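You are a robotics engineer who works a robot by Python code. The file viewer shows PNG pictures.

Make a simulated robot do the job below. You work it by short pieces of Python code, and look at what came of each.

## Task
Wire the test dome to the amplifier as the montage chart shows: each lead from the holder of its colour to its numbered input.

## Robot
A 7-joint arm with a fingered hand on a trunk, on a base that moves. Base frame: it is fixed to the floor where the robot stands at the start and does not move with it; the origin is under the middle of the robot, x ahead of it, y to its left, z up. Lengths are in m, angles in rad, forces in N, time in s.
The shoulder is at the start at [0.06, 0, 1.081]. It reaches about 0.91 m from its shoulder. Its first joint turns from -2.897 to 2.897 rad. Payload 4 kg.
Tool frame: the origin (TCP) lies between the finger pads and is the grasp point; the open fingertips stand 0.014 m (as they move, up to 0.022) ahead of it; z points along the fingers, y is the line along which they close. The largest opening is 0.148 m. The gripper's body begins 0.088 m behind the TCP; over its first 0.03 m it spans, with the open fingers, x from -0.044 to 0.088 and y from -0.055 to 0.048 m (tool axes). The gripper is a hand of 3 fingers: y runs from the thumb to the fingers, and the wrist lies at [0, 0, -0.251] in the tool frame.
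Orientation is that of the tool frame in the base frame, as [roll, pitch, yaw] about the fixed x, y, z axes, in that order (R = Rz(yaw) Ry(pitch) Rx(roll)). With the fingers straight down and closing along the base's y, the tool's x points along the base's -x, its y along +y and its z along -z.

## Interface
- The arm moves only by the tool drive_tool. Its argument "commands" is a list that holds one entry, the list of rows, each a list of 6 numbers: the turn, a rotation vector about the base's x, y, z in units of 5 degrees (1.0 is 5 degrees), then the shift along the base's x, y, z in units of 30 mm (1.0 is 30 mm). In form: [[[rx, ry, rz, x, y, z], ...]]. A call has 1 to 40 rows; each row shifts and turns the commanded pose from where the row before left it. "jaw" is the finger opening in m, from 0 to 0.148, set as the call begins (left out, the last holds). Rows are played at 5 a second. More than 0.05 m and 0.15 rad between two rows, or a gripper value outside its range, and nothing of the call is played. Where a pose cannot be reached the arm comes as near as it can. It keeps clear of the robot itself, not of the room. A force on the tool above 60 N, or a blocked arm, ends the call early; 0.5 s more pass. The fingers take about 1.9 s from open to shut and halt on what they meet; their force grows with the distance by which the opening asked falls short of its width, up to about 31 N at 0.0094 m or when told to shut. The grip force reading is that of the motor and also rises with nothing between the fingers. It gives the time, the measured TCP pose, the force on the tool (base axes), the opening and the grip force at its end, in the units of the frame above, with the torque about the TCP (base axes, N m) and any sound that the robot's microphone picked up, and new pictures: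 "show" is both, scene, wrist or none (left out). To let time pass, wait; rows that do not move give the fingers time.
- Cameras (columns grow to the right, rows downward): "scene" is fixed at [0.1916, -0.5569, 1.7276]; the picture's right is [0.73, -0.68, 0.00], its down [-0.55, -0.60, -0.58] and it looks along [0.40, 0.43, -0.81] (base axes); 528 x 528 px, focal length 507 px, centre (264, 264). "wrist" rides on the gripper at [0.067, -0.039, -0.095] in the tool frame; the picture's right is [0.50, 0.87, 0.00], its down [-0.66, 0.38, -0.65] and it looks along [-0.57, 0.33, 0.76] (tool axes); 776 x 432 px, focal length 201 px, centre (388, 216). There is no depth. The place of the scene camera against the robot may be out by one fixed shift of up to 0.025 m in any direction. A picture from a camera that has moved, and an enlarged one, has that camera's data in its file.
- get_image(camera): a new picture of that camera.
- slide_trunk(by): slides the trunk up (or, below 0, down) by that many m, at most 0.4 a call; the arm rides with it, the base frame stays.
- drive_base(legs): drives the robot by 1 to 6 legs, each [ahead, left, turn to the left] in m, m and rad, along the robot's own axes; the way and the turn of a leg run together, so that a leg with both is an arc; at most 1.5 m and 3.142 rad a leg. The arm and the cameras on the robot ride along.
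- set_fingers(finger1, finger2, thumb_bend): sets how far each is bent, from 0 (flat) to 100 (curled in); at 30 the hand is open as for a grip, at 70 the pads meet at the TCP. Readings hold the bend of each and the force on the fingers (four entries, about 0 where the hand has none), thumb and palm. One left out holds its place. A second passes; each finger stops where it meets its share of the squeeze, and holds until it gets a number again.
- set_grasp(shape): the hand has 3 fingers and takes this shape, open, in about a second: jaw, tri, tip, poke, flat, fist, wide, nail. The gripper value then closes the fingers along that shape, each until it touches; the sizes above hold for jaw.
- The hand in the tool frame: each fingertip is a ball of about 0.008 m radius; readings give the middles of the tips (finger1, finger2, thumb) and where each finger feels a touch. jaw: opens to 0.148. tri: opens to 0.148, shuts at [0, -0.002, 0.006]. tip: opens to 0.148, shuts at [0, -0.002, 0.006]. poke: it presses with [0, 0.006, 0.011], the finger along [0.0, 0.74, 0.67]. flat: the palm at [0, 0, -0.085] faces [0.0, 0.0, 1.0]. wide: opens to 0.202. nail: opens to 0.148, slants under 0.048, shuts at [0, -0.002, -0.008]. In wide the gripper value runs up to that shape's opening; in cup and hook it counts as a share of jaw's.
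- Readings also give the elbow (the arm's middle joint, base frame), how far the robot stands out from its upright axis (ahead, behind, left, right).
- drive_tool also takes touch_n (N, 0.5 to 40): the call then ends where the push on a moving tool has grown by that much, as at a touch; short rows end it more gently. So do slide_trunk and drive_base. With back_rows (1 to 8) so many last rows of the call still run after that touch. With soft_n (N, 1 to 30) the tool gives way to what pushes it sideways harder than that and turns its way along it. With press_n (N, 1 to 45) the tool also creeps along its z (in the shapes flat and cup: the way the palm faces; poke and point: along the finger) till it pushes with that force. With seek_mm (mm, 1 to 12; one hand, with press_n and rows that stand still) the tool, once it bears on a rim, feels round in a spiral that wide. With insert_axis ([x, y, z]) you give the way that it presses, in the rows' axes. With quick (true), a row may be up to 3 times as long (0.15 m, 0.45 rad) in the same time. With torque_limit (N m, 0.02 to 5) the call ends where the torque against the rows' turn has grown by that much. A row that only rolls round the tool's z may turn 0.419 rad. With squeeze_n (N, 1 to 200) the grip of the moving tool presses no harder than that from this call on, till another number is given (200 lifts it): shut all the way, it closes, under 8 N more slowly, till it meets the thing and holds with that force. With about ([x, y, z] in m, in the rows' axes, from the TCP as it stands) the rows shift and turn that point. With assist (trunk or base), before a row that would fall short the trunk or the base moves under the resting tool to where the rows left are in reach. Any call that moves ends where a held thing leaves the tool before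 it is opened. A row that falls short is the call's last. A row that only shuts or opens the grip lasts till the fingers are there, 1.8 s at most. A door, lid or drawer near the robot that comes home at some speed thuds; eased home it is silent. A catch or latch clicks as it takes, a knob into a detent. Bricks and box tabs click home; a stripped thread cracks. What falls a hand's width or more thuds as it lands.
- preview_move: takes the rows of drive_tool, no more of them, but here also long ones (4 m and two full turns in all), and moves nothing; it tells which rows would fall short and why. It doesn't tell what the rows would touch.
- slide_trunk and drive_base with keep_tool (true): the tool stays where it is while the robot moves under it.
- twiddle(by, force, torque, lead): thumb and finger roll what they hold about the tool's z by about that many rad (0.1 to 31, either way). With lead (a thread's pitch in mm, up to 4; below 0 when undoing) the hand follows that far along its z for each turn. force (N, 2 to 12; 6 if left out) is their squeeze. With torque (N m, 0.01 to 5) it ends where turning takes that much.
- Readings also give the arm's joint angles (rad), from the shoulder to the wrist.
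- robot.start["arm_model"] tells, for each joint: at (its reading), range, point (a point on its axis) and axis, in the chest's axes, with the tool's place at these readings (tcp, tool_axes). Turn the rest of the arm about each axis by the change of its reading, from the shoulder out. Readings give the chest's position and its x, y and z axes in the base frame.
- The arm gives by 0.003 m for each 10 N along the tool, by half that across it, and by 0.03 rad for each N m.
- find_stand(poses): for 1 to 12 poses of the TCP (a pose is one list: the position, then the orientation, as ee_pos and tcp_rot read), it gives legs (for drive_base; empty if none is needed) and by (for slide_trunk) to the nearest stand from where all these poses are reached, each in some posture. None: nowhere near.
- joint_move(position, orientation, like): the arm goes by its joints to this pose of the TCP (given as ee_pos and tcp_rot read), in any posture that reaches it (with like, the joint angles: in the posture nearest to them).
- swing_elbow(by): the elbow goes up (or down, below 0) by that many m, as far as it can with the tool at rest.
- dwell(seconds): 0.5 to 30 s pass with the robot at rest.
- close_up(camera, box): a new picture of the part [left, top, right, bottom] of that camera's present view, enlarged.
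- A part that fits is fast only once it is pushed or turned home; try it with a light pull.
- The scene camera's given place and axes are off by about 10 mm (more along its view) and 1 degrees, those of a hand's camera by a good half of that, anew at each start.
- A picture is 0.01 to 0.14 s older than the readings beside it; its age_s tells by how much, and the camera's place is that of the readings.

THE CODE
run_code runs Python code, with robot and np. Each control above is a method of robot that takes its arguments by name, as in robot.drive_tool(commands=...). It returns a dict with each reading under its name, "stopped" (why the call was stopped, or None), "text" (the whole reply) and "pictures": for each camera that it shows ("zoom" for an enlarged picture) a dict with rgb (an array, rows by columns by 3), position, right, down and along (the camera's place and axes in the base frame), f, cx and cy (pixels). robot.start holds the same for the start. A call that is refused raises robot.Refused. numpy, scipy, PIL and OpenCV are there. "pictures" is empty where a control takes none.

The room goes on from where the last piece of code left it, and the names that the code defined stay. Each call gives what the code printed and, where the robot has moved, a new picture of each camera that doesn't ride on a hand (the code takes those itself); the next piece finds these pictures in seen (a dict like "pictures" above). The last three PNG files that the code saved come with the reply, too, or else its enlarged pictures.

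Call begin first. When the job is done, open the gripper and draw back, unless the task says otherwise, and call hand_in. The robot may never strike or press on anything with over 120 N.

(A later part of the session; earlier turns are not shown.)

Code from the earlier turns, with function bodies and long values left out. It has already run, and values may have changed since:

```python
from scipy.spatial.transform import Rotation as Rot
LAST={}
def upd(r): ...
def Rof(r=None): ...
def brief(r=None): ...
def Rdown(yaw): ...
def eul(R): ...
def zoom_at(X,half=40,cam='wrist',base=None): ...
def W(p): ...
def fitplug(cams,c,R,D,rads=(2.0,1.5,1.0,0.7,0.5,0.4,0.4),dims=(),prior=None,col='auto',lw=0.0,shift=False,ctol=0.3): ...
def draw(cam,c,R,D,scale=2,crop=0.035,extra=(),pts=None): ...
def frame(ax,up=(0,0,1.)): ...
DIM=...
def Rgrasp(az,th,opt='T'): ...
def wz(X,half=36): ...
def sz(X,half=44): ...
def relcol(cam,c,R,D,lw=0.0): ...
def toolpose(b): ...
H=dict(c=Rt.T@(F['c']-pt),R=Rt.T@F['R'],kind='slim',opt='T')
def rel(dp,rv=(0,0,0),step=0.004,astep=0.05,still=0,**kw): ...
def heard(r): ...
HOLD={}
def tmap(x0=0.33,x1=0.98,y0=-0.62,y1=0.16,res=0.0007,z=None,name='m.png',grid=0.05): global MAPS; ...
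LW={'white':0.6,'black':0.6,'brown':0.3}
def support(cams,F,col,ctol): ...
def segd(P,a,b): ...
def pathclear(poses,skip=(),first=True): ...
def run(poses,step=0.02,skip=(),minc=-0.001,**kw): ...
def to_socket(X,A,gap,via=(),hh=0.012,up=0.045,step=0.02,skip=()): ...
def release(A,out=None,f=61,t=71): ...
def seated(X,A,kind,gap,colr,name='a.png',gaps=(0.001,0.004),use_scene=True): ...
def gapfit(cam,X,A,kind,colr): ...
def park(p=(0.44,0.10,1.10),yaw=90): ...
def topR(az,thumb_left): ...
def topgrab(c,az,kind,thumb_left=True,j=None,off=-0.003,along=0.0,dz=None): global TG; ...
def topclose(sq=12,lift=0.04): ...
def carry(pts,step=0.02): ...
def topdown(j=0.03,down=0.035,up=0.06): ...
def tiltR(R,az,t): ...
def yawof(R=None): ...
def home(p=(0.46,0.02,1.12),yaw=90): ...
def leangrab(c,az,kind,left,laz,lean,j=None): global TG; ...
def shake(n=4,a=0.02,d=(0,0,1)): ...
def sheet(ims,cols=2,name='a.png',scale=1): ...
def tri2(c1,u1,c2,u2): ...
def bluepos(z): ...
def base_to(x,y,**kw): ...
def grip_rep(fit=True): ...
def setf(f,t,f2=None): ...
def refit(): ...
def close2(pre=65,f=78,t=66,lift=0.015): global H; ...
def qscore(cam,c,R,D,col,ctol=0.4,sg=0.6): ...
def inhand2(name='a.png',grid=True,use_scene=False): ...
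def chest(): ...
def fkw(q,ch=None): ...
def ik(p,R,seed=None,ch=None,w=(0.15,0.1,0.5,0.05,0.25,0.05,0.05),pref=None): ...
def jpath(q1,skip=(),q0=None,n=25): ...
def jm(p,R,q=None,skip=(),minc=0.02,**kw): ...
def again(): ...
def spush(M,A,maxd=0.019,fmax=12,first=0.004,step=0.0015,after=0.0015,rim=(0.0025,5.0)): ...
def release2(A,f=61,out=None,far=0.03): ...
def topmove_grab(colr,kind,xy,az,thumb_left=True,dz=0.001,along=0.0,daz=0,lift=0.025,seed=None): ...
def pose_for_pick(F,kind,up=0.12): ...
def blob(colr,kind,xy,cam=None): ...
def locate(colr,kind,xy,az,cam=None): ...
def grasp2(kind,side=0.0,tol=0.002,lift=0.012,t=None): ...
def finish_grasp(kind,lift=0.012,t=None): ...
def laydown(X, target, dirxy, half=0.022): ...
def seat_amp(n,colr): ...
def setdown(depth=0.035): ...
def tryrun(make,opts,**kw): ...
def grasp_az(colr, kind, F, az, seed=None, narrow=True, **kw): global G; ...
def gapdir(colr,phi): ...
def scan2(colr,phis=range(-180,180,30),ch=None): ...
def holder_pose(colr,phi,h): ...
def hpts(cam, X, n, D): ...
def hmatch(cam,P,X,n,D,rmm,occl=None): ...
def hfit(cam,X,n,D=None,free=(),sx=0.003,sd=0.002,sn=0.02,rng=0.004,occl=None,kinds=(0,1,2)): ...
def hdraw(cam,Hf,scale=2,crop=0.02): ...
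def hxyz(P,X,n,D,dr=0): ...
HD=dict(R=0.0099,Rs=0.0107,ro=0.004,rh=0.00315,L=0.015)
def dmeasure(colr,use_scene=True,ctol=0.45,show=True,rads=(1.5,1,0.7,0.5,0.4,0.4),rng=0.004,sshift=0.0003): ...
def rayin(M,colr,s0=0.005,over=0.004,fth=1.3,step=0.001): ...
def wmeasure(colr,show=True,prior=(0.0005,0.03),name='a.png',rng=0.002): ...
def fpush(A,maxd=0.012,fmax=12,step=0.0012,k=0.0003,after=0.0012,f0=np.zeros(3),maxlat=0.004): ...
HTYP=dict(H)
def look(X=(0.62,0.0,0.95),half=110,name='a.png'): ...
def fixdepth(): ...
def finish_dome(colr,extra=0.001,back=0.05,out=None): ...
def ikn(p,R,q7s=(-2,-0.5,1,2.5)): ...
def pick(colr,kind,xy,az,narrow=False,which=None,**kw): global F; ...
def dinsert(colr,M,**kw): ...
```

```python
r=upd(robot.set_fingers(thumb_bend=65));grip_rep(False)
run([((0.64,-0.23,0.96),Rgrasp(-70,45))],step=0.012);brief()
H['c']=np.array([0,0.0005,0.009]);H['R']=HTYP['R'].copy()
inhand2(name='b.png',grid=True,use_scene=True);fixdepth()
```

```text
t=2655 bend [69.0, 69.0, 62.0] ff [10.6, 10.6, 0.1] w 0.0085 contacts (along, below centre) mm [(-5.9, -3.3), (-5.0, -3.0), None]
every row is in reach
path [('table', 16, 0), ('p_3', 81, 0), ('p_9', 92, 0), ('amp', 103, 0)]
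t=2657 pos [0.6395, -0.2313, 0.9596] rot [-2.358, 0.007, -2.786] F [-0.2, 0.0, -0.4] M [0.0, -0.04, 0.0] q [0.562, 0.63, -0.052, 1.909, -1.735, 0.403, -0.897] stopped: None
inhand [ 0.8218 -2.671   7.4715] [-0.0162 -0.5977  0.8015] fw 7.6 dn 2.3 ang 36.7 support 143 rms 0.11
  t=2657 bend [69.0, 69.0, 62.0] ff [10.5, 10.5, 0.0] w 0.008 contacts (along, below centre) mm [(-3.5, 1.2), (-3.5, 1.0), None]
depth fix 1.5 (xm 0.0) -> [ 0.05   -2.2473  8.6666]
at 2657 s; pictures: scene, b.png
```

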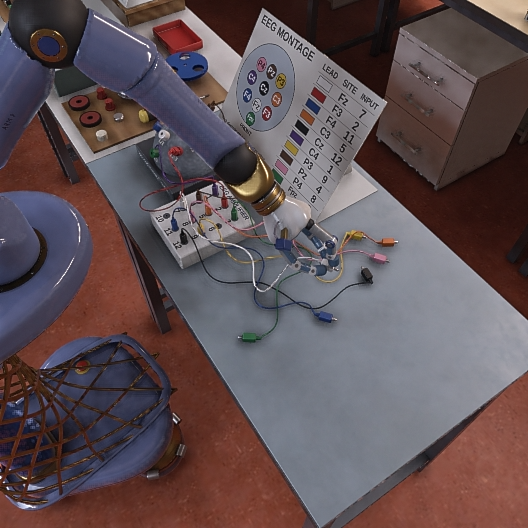

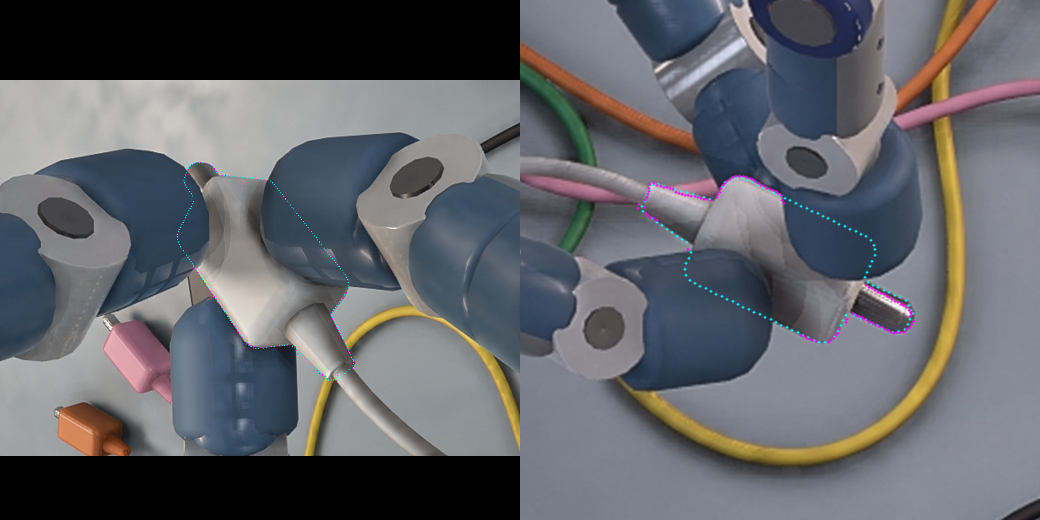

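```python
H['c']=(H['c']+fixdepth())/2
colr='white';X,n=HOLD[colr];A=-n;PHI=-15
p1,Ri=holder_pose(colr,PHI,0.045);print(p1,eul(Ri))
run([((0.59,-0.10,1.10),Rgrasp(-68,22)),((0.56,0.03,1.23),Rgrasp(-55,10))],step=0.012);brief();grip_rep(False)
look((0.60,0.05,1.0))
```

```text
depth fix 1.5 (xm 0.0) -> [ 0.05   -2.2473  8.6666]
[0.5899 0.2636 1.0281] [3.109742931143434, 0.13180505444593904, -1.9526246552901354]
every row is in reach
path [('table', 101, 0), ('p_3', 146, 0), ('amp', 154, 0), ('chart', 159, 0)]
t=2664 pos [0.561, 0.0305, 1.2306] rot [-2.97, -0.004, -2.532] F [0.6, 1.1, -0.2] M [-0.02, 0.03, -0.03] q [0.843, -0.052, 0.468, 1.707, -0.079, 1.34, -2.527] stopped: None
  t=2664 bend [69.0, 69.0, 62.0] ff [10.3, 10.2, 0.1] w 0.008 contacts (along, below centre) mm [(-3.7, 0.3), (-3.9, -0.1), None]
at 2664 s; pictures: scene, a.png
```

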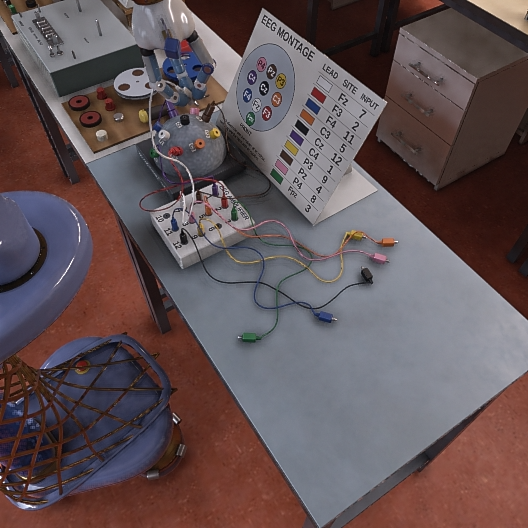

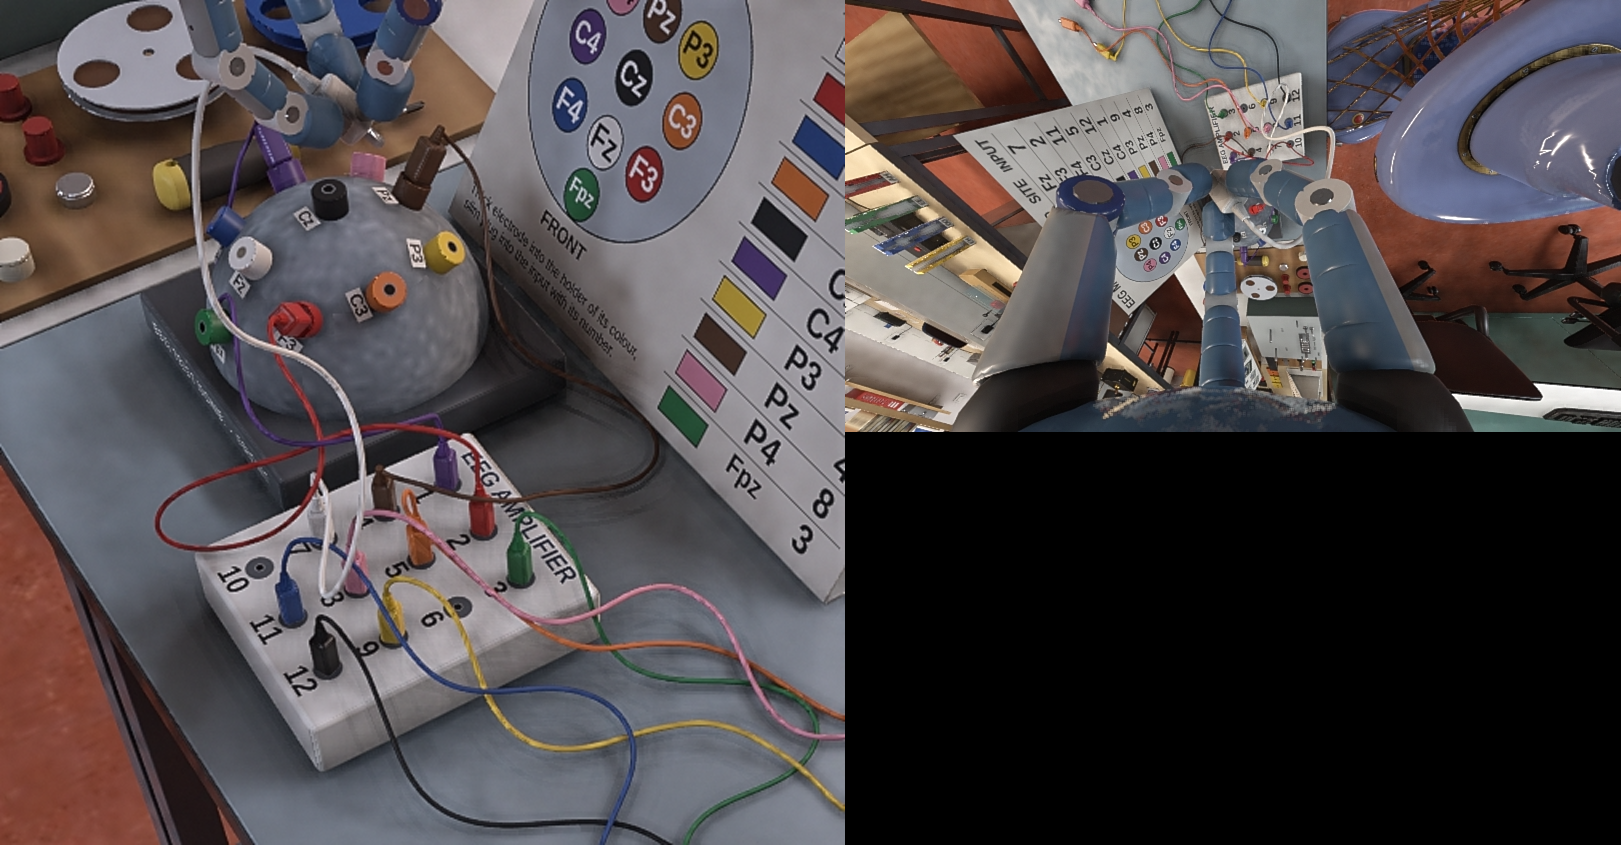

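```python
p2,_=holder_pose(colr,PHI,0.014)
run([((0.55,0.22,1.25),Rgrasp(-35,3)),((0.56,0.38,1.17),Ri),((0.56,0.33,1.08),Ri),(p1,Ri)],step=0.012,skip=(colr,));brief();grip_rep(False)
look((0.60,0.18,0.98),80)
```

```text
every row is in reach
path [('p_red', 71, 3), ('dome', 76, 3), ('h_blue', 83, 3), ('h_green', 83, 3)]
t=2676 pos [0.5908, 0.2632, 1.0296] rot [3.11, 0.131, -1.955] F [-0.1, 0.6, -0.3] M [0.03, 0.01, 0.04] q [0.6, 0.291, 0.82, 2.046, -0.113, 0.848, -2.477] stopped: None
  t=2676 bend [69.0, 69.0, 62.0] ff [10.3, 10.2, 0.1] w 0.008 contacts (along, below centre) mm [(-4.2, 0.3), (-3.6, -0.1), None]
at 2676 s; pictures: scene, a.png
```

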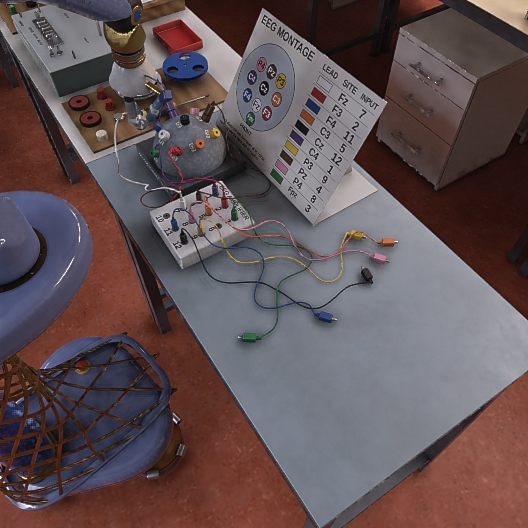

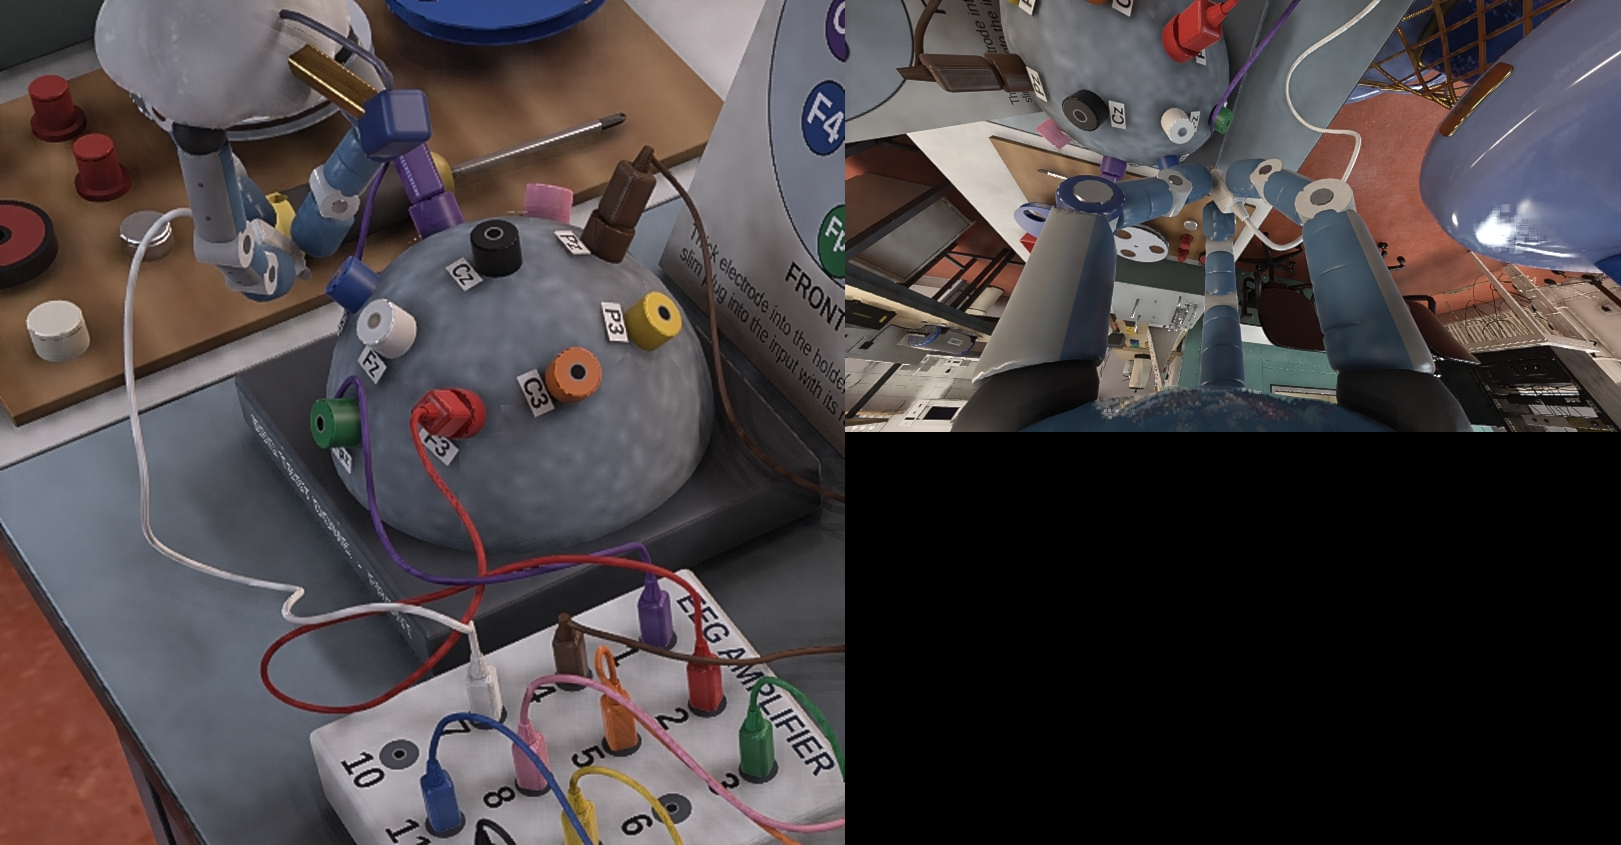

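```python
def rayshift(c,t):
    u=c-np.array([0.067,-0.039,-0.095]);return c+u/np.linalg.norm(u)*t
H['c']=rayshift(fixdepth(),0.002);print(H['c'])
p2,Ri=holder_pose(colr,PHI,0.014)
run([(p2,Ri)],step=0.008,skip=(colr,))
M=dmeasure(colr,rads=(1.5,1,0.7,0.5,0.4),rng=0.005)
```

```text
depth fix 0.7 (xm 0.0) -> [ 0.05   -2.2473  8.6666]
[-0.001  -0.0017  0.0103]
every row is in reach
path [('dome', 46, 0), ('p_red', 47, 0), ('h_black', 56, 0), ('h_blue', 56, 0)]
holder shift [0.4 1.8 1.3] sup 76 
 h 13.5 lat [ 0.0644 -2.698   0.3723] tilt 1.3 inhand [ 0.4199 -2.3895  8.2877] [-0.0016 -0.6104  0.7921] n [113, 94] rms 0.11
at 2677 s; pictures: scene, a.png
```

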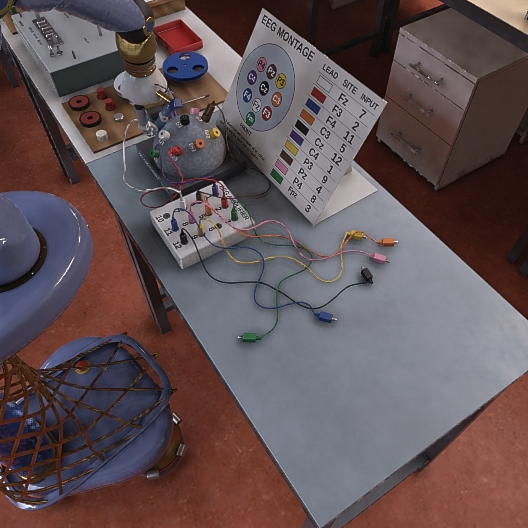

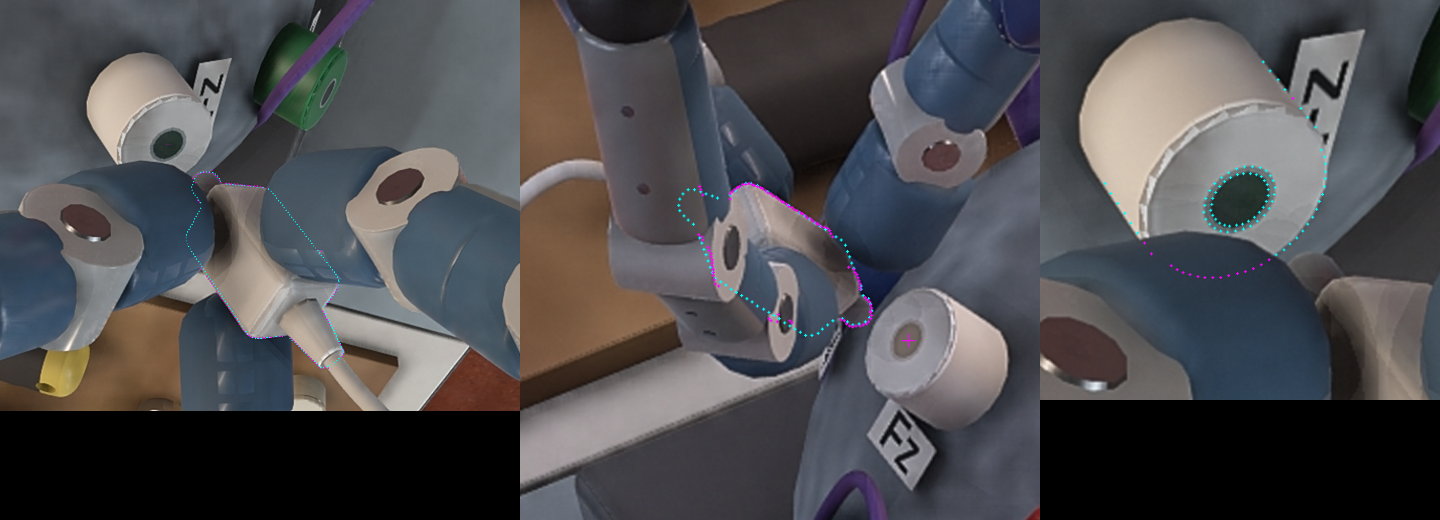

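```python
ok=dinsert(colr,M)
```

```text
holder shift [-0.1  1.   0.7] sup 63 
 h 4.3 lat [0.278  0.0392 0.193 ] tilt 0.1 inhand [ 0.3984 -2.3271  8.4357] [ 0.0034 -0.6122  0.7907] n [116, 83] rms 0.11
d 1.9 fa 3.0 fl [-0.1 -1.5  0.1] [12.3, 11.0, 0.1] [] 
d 3.4 fa 4.0 fl [ 0.2 -0.9  0.2] [11.9, 11.4, 0.1] [] 
d 3.8 fa 4.5 fl [-0.2 -1.1 -0. ] [12.5, 11.2, 0.1] [] 
d 3.9 fa 6.4 fl [ 0.7 -0.3  0.6] [12.3, 12.2, 0.0] [] 
d 5.7 fa 8.1 fl [ 0.5 -0.4  0.4] [12.7, 12.4, 0.1] [] 
d 8.0 fa 6.1 fl [ 0.4 -0.8  0.4] [12.8, 11.6, 0.0] ['heard: snap'] 
after d 9.7 fa 8.5 []
True
  t=2687 bend [69.0, 69.0, 62.0] ff [13.1, 11.7, 0.0] w 0.0091 contacts (along, below centre) mm [(-4.2, 1.0), (-4.0, -0.9), None]
at 2687 s; pictures: scene, a.png, b.png
```

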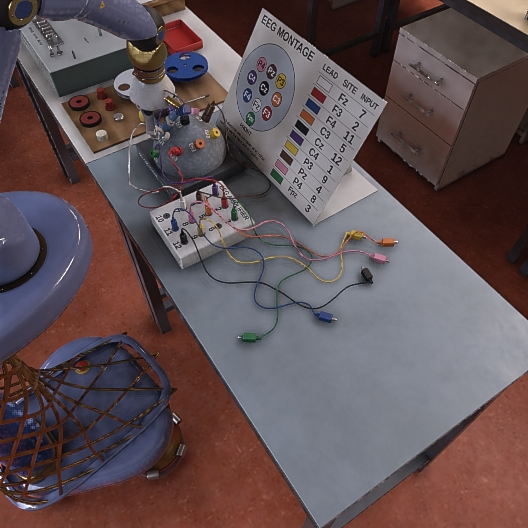

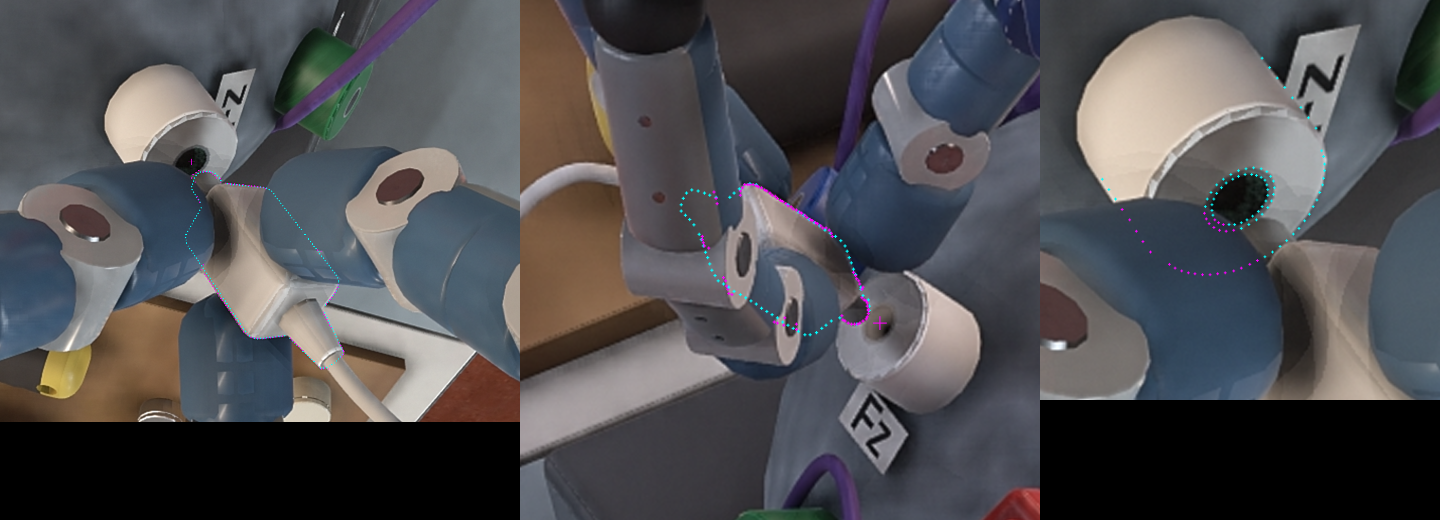

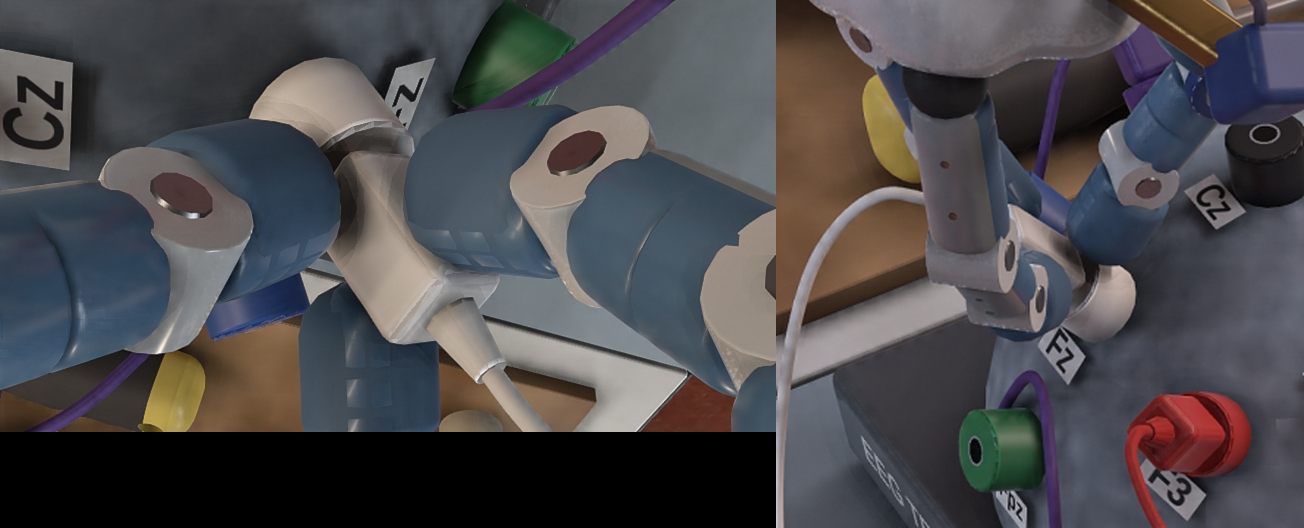

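```python
finish_dome('white',extra=0.001)
```

```text
press 8.9 []
unloaded 9.3 -> [-1.19, -1.13, 2.75] []
[0.0, 0.0, 0.0, 0.1, 2.0, 0.0] [1.2, -1.9, 1.0] [] [0.0002, -0.0127, 0.0043]
[-0.3, -0.1, 0.6] None []
[-0.5, -0.3, 0.2] None []
every row is in reach
path [('p_red', 52, 0), ('dome', 57, 0), ('h_black', 60, 0), ('h_red', 64, 0)]
white gap 1.2 score 0.31
white gap 3.0 score 0.69
at 2697 s; pictures: scene, a.png
```

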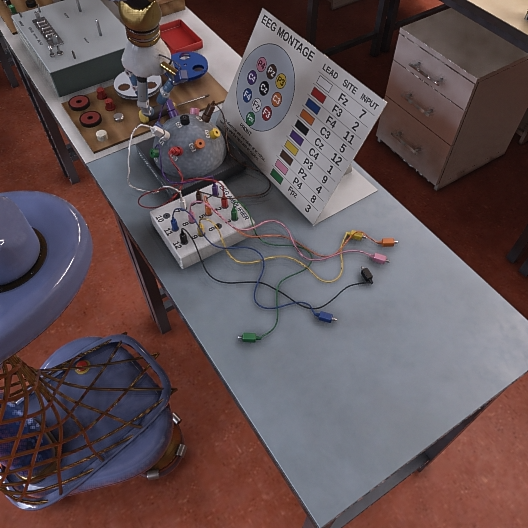

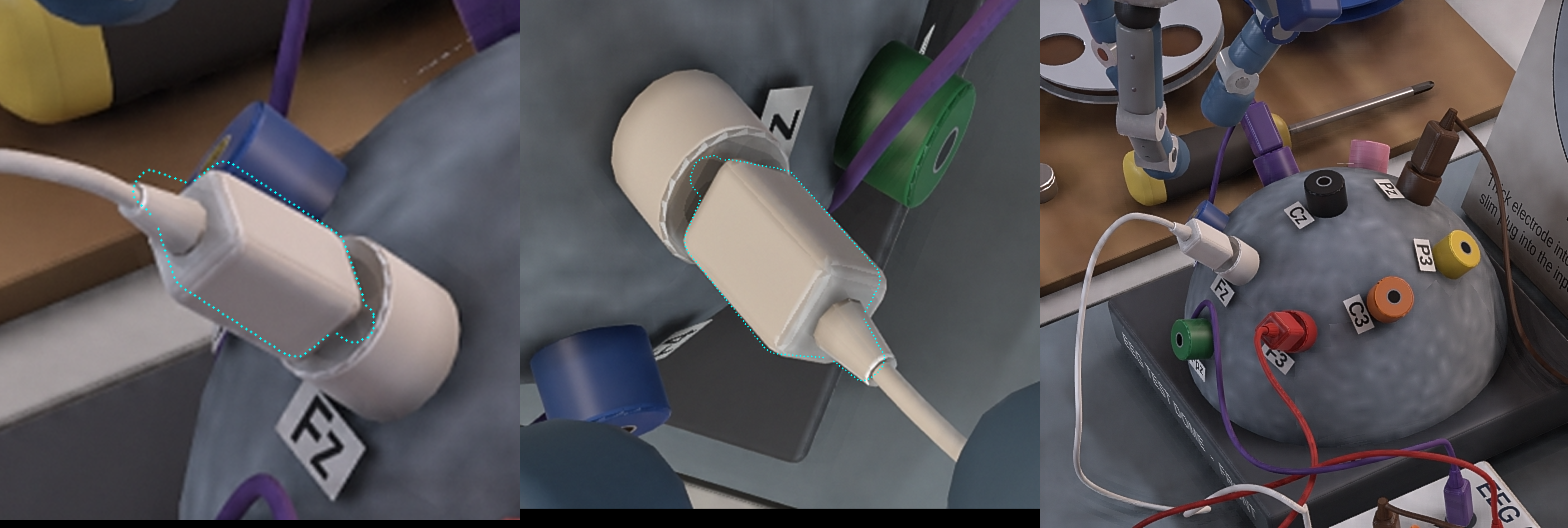

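```python
def dseat(colr,name='a.png',use_wrist=True,ctol=0.45):
    X,n=HOLD[colr];A=-n;D=DIM['thick'];c=X+n*(D['L']/2+0.001);cs=[sz(c,30)];ims=[]
    if use_wrist:
        z,b=wz(c,44);Hf=hfit(z,X,n,dict(HD,white=True) if colr=='white' else HD,sd=0.0003,sn=0.003,rng=0.004,kinds=(0,));sh=Hf['X']-X
        z1=dict(z);z1['position']=z['position']-sh;cs.append(z1);print('holder shift',sh*1e3,'sup %.0f'%Hf['sup']);ims=[hdraw(z,Hf)]
    best=(-1,)
    for g in (0,0.002):
      for roll in (0,22,45,67):
        cc=X+n*(D['L']/2+g);R_=frame(A,up=(0.3,1,0.1))@Rot.from_euler('x',roll,degrees=True).as_matrix();col=relcol(cs[-1],cc,R_,D,LW.get(colr,0))
        F=fitplug(cs,cc,R_,D,shift=0.0005 if use_wrist else False,col=col,ctol=ctol,prior=(0.002,0.2),rads=(2,1.5,1,0.7,0.5,0.4));s=support(cs,F,col,ctol)
        if s>best[0]:best=(s,F)
    s,F=best;fr=F['c']+F['R'][:,0]*D['L']/2-X
    print(colr,'front gap %.1f'%(fr@n*1e3),'lat',np.round((fr-n*(fr@n))*1e3,1),'tilt %.1f'%np.degrees(np.arccos(F['R'][:,0]@A)),'support %.0f'%s,'rms %.2f'%F['rms'])
    sheet([draw(cm,F['c']+F['sh'][i],F['R'],F['D'],crop=0.035,extra=[X]) for i,cm in enumerate(cs)]+ims,3,name);return F
F=dseat('white')
```

```text
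holder shift [-0.667   0.7637  0.404 ] sup 21
white front gap 2.8 lat [ 0.2 -1.8  0.4] tilt 5.8 support 264 rms 0.11
at 2697 s; pictures: a.png
```

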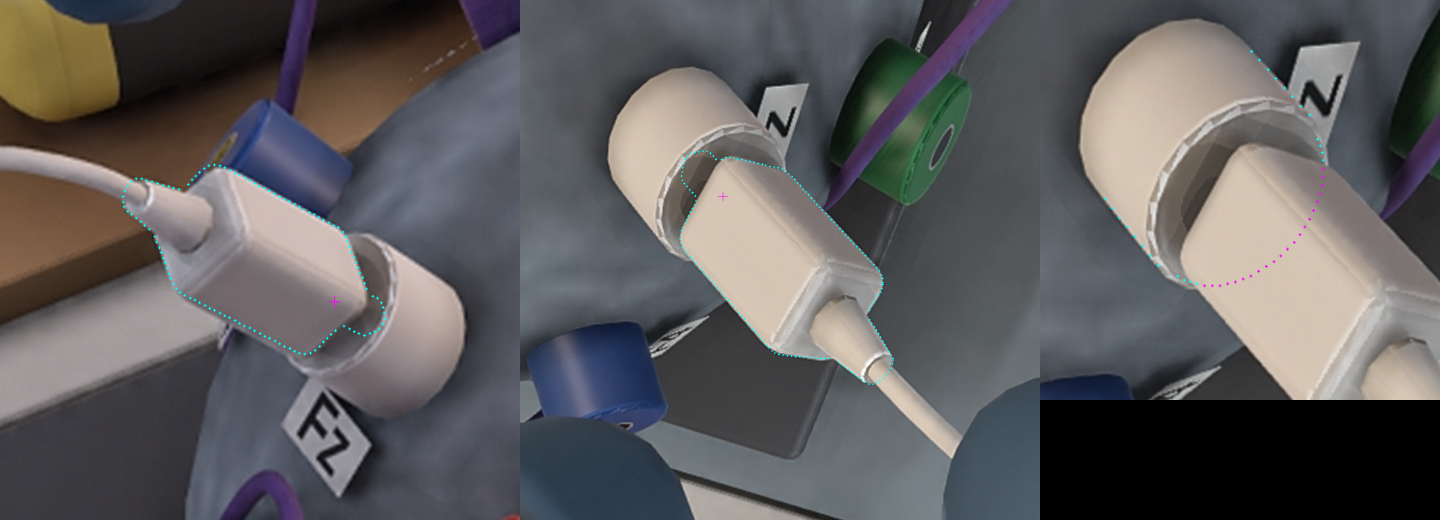

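```python
R0=Rof();b=robot.get_image(camera='wrist')['pictures']['wrist'];pt,Rt=toolpose(b);sh=np.array([-0.0003,0.001,0.0006])
pg=F['c']+sh-Rt@H['c'];print(pg,pt,Rt.T@(pg-pt)*1e3,(Rt.T@F['R']).round(2),H['R'].round(2))
d=pg-pt;zt=Rt[:,2]
r=rel(d-zt*0.025,step=0.006,touch_n=3);print(r['stopped'])
r=rel(zt*0.025,step=0.002,touch_n=2.5);print(r['stopped'],r['finger forces'],r['wrist_force'])
z,b=wz(X+n*0.01,50);sheet([z,sz(X+n*0.01,30)],2,'b.png')
```

```text
[0.6187 0.2582 0.9872] [0.6171 0.2464 1.0689] [ 0.7321 -0.8548 82.5552] [[ 0.02  0.03 -1.  ]
 [-0.68  0.73  0.  ]
 [ 0.73  0.68  0.03]] [[ 0.   -1.    0.  ]
 [-0.61 -0.   -0.79]
 [ 0.79  0.   -0.61]]
None
None [0.0, 0.0, 0.1, 0.0, 0.6, 0.0] [-0.3, 0.3, 0.1]
at 2703 s; pictures: scene, b.png
```

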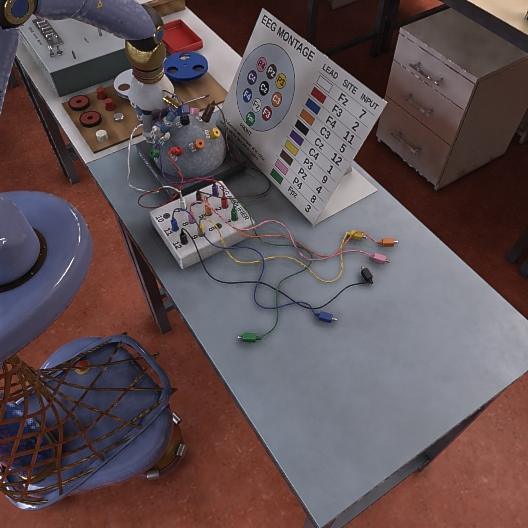

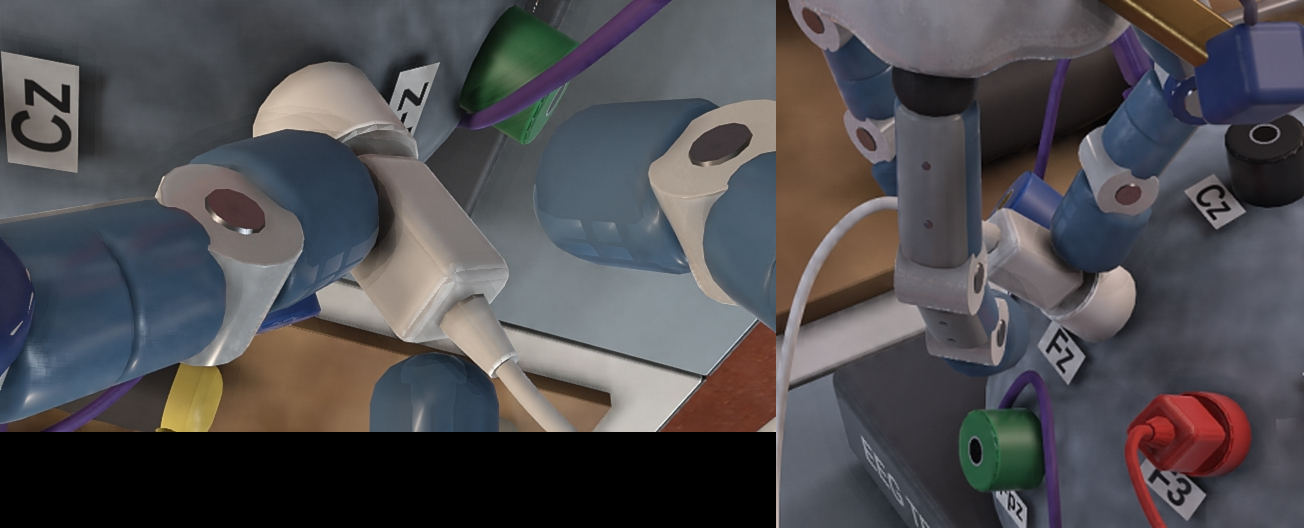

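```python
r=upd(robot.set_fingers(thumb_bend=58));print(r['bend'],r['finger forces'])
r=upd(robot.set_fingers(finger1=70,finger2=70));print(r['bend'],r['finger forces'],r['wrist_force'],heard(r))
r=rel([0,0,0],still=3);print(r['bend'],r['finger forces'],r['mean force'])
b=robot.get_image(camera='wrist')['pictures']['wrist'];pt,Rt=toolpose(b);H['R']=Rt.T@F['R']@Rot.from_euler('x',-90,degrees=True).as_matrix();print(H['R'].round(2))
M=dmeasure(colr,rads=(2,1.5,1,0.7,0.5,0.4),rng=0.002)
```

```text
[61.0, 61.0, 57.0] [0.0, 0.1, 0.1, 0.1, 0.1, 0.0]
[66.0, 64.0, 57.0] [4.5, 4.8, 0.0, 0.0, 0.0, 0.0] [-3.0, 1.0, 3.6] []
[66.0, 64.0, 57.0] [4.5, 5.2, 0.0, 0.0, 0.0, 0.1] [-2.67, 1.17, 3.53]
[[ 0.02  1.    0.03]
 [-0.69 -0.01  0.73]
 [ 0.73 -0.03  0.69]]
holder shift [ 2.3 -1.6 -1.1] sup 30 
 h -3.0 lat [0.4821 0.4891 0.2838] tilt 3.5 inhand [-0.3883 -5.091   9.6212] [ 0.0043 -0.6587  0.7524] n [156, 89] rms 0.11
at 2706 s; pictures: scene, a.png
```

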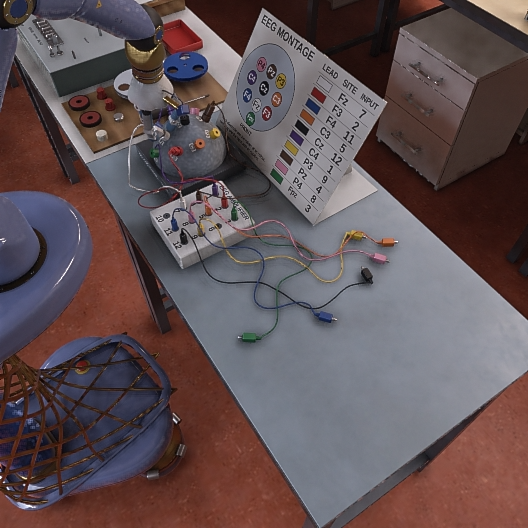

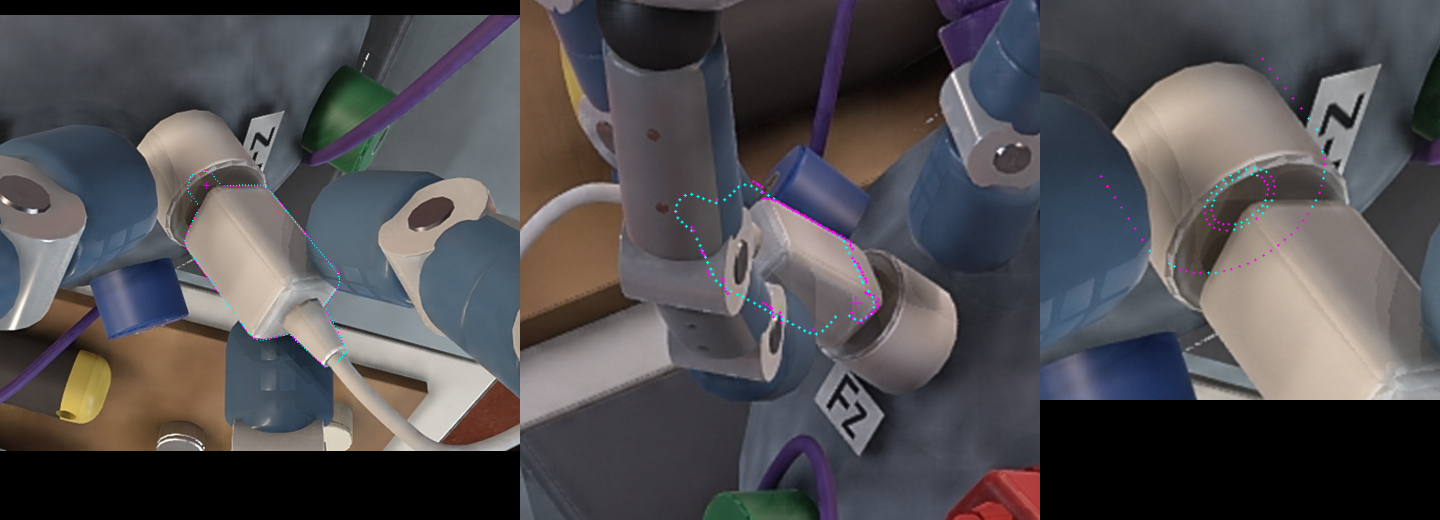

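```python
print(LAST['touch'],LAST['fingertips'])
F=dseat('white')
b=robot.get_image(camera='wrist')['pictures']['wrist'];pt,Rt=toolpose(b)
print('in tool',Rt.T@(F['c']+F['sh'][1]+np.array([-0.0003,0.001,0.0006])-pt)*1e3,Rt.T@F['R'][:,0])
```

```text
[[0.0053, 0.0059, 0.0085], [-0.009, 0.0074, 0.0103], None] [[0.0123, 0.006, 0.0079], [-0.0156, 0.0071, 0.0109], [-0.0011, -0.0313, 0.0059]]
holder shift [-2.492   3.0134  2.1524] sup 13
white front gap 1.0 lat [ 0.1 -0.4  0.1] tilt 3.8 support 198 rms 0.11
in tool [-0.2234 -7.501  12.3314] [ 0.0015 -0.6629  0.7488]
at 2706 s; pictures: a.png
```

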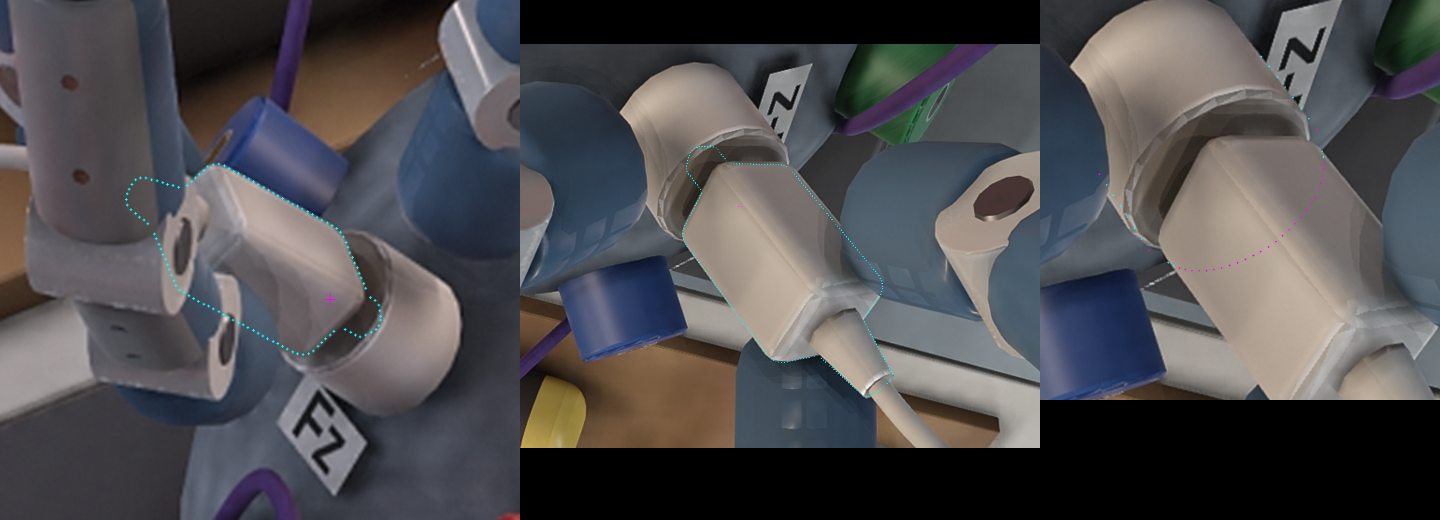

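```python
ok=fpush(A,maxd=0.004,fmax=9,step=0.001,after=0.001);print(ok,LAST['touch'],LAST['bend'])
F=dseat('white',use_wrist=False)
z,b=wz(X+n*0.005,40);sheet([z,sz(X+n*0.005,22)],2,'b.png')
```

```text
d 0.6 fa 6.0 fl [-0.4 -0.2 -0.2] [5.3, 4.9, 0.1] [] 
d 0.1 fa 5.6 fl [-0.4 -0.6 -0.2] [5.4, 4.8, 0.0] [] 
d 1.6 fa 6.2 fl [-0.6 -0.3 -0.4] [5.6, 4.8, 0.0] [] 
d 3.2 fa 6.5 fl [-0.5 -0.6 -0.3] [5.5, 5.2, 0.0] [] 
False [[0.0074, 0.0061, 0.0089], [-0.009, 0.0066, 0.0099], None] [66.0, 64.0, 57.0]
white front gap 0.4 lat [0.1 0.6 0. ] tilt 3.8 support 66 rms 0.09
at 2711 s; pictures: scene, a.png, b.png
```

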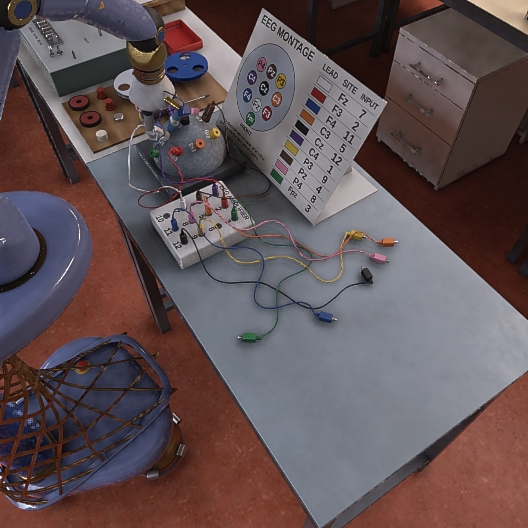

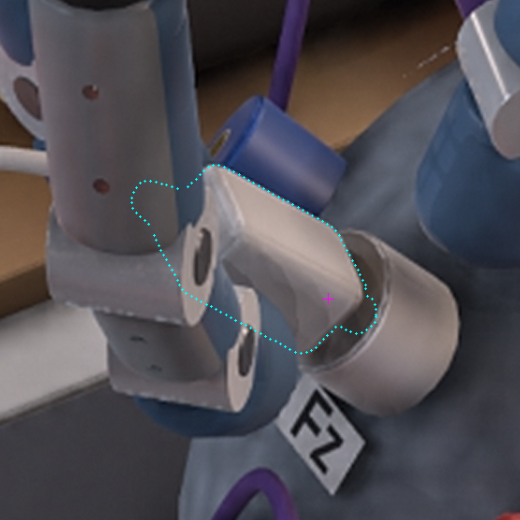

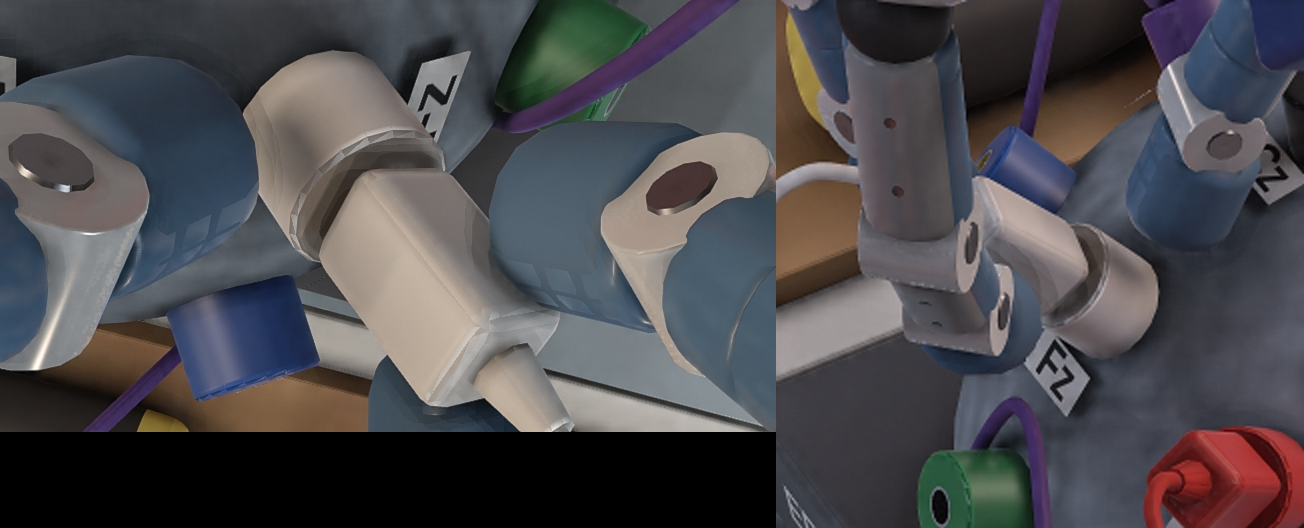

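```python
r=rel(-A*0.002,step=0.001,still=2);print(r['mean force'])
r=upd(robot.set_fingers(finger1=60,finger2=60));print(r['bend'],r['fingertips'],r['wrist_force'])
def wfit(c,R,prior=(0.003,0.15),name='a.png'):
    b=robot.get_image(camera='wrist')['pictures']['wrist'];pt,Rt=toolpose(b);D=DIM['thick'];z=W(zoom_at(pt+Rt@c,48,base=W(b)));cs=[z,sz(pt+Rt@c,30)]
    col=relcol(z,pt+Rt@c,Rt@R,D,LW.get(colr,0));best=(-1,)
    for dy in (-0.003,0,0.003):
        for dz in (-0.003,0,0.003):
            F=fitplug(cs,pt+Rt@(c+[0,dy,dz]),Rt@R,D,col=col,shift=0.002,ctol=0.45,prior=prior,rads=(2,1.5,1,0.7,0.5,0.4));s=support(cs,F,col,0.45)
            if s>best[0]:best=(s,F)
    s,F=best;c2=Rt.T@(F['c']+F['sh'][0]-pt);R2=Rt.T@F['R'];print('in tool',c2*1e3,R2[:,0],'sup %.0f'%s,'sh',np.round(np.array(F['sh'])*1e3,1))
    sheet([draw(cm,F['c']+F['sh'][i],F['R'],D,crop=0.04) for i,cm in enumerate(cs)],2,name);return c2,R2,Rt
c2,R2,Rt=wfit(np.array([0,-0.004,0.009]),H['R'])
```

```text
[-2.23, 0.42, 1.81]
[60.0, 60.0, 57.0] [[0.0232, 0.0126, 0.0064], [-0.0229, 0.0128, 0.0076], [-0.0011, -0.0313, 0.0059]] [0.5, 0.5, -0.2]
in tool [ 0.4369 -2.6632  5.9426] [-0.0173 -0.6395  0.7686] sup 233 sh [[ 0.   0.   0. ]
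 [-0.5 -1.2 -1.6]]
at 2713 s; pictures: scene, a.png
```

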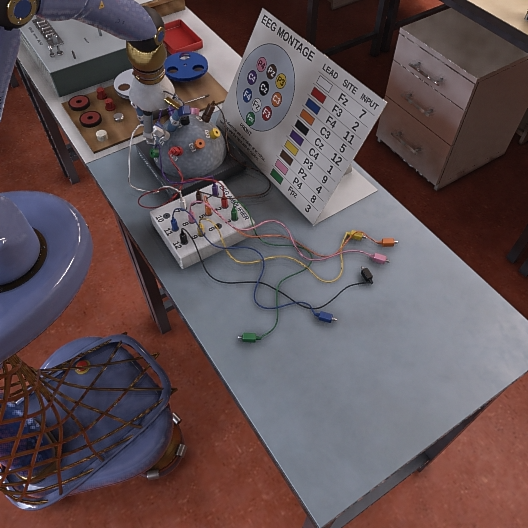

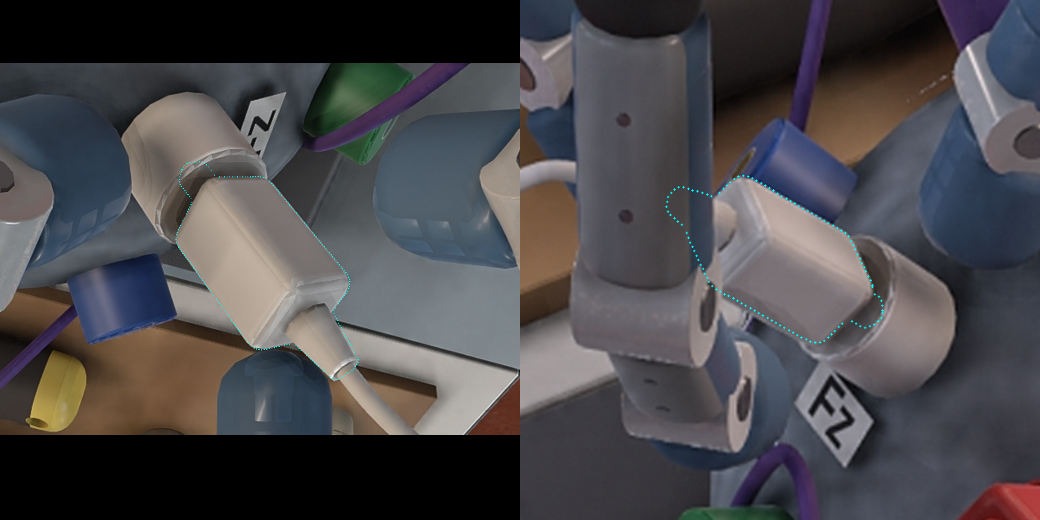

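```python
r=rel(Rt@np.array([0,-0.0083,-0.0036]),step=0.002,still=3,squeeze_n=31);print(r['mean force'])
def nullf(k=0.0005,n=2,axial=True):
    for i in range(n):
        r=rel([0,0,0],still=3);f=np.array(r['mean force'])
        if np.linalg.norm(f)<1.0: break
        d=f*k;d*=min(1,0.0015/np.linalg.norm(d));r=rel(d,step=0.001,still=2)
    return r
for bnd in (65,67,69,71):
    r=upd(robot.set_fingers(finger1=bnd,finger2=bnd));print(bnd,r['bend'],r['finger forces'][:2],r['wrist_force'],r['fingertips'][:2],r.get('touch'),heard(r))
    r=nullf();print('   ',r['mean force'],r['finger forces'][:2])
c2,R2,Rt=wfit(np.array([0,0.003,0.009]),H['R'])
```

```text
[0.17, 0.21, -0.05]
65 [65.0, 65.0, 57.0] [0.3, 0.9] [0.6, 0.8, 0.6] [[0.0151, 0.0086, 0.0058], [-0.0136, 0.0077, 0.0058]] [None, [-0.0079, 0.0079, 0.0054], None] []
    [-0.04, 0.21, 0.2] [0.1, 0.3]
67 [67.0, 67.0, 57.0] [8.1, 8.5] [-2.6, 0.4, 0.1] [[0.0125, 0.0057, 0.0057], [-0.0127, 0.006, 0.0055]] [[0.0067, 0.0063, 0.0058], [-0.0081, 0.0058, 0.0062], None] []
    [1.13, 0.69, 0.32] [7.1, 7.5]
69 [64.0, 68.0, 57.0] [5.5, 10.9] [3.6, 4.2, 2.7] [[0.0164, 0.0063, 0.0077], [-0.0091, 0.0067, 0.0076]] [[0.0118, 0.0062, 0.0079], [-0.0026, 0.0071, 0.0081], None] []
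    [0.38, 0.44, -0.43] [9.3, 10.2]
71 [64.0, 69.0, 57.0] [8.1, 8.7] [1.1, -0.8, 2.6] [[0.0144, 0.0083, 0.0092], [-0.0108, 0.0011, 0.0066]] [[0.0082, 0.0081, 0.0082], [-0.0056, 0.0017, 0.0069], None] []
    [1.16, -0.65, -0.73] [9.7, 9.3]
in tool [-1.6279  7.63   18.2939] [ 0.0165 -0.6645  0.7471] sup 107 sh [[0.  0.  0. ]
 [3.1 1.8 4.2]]
at 2732 s; pictures: scene, a.png
```

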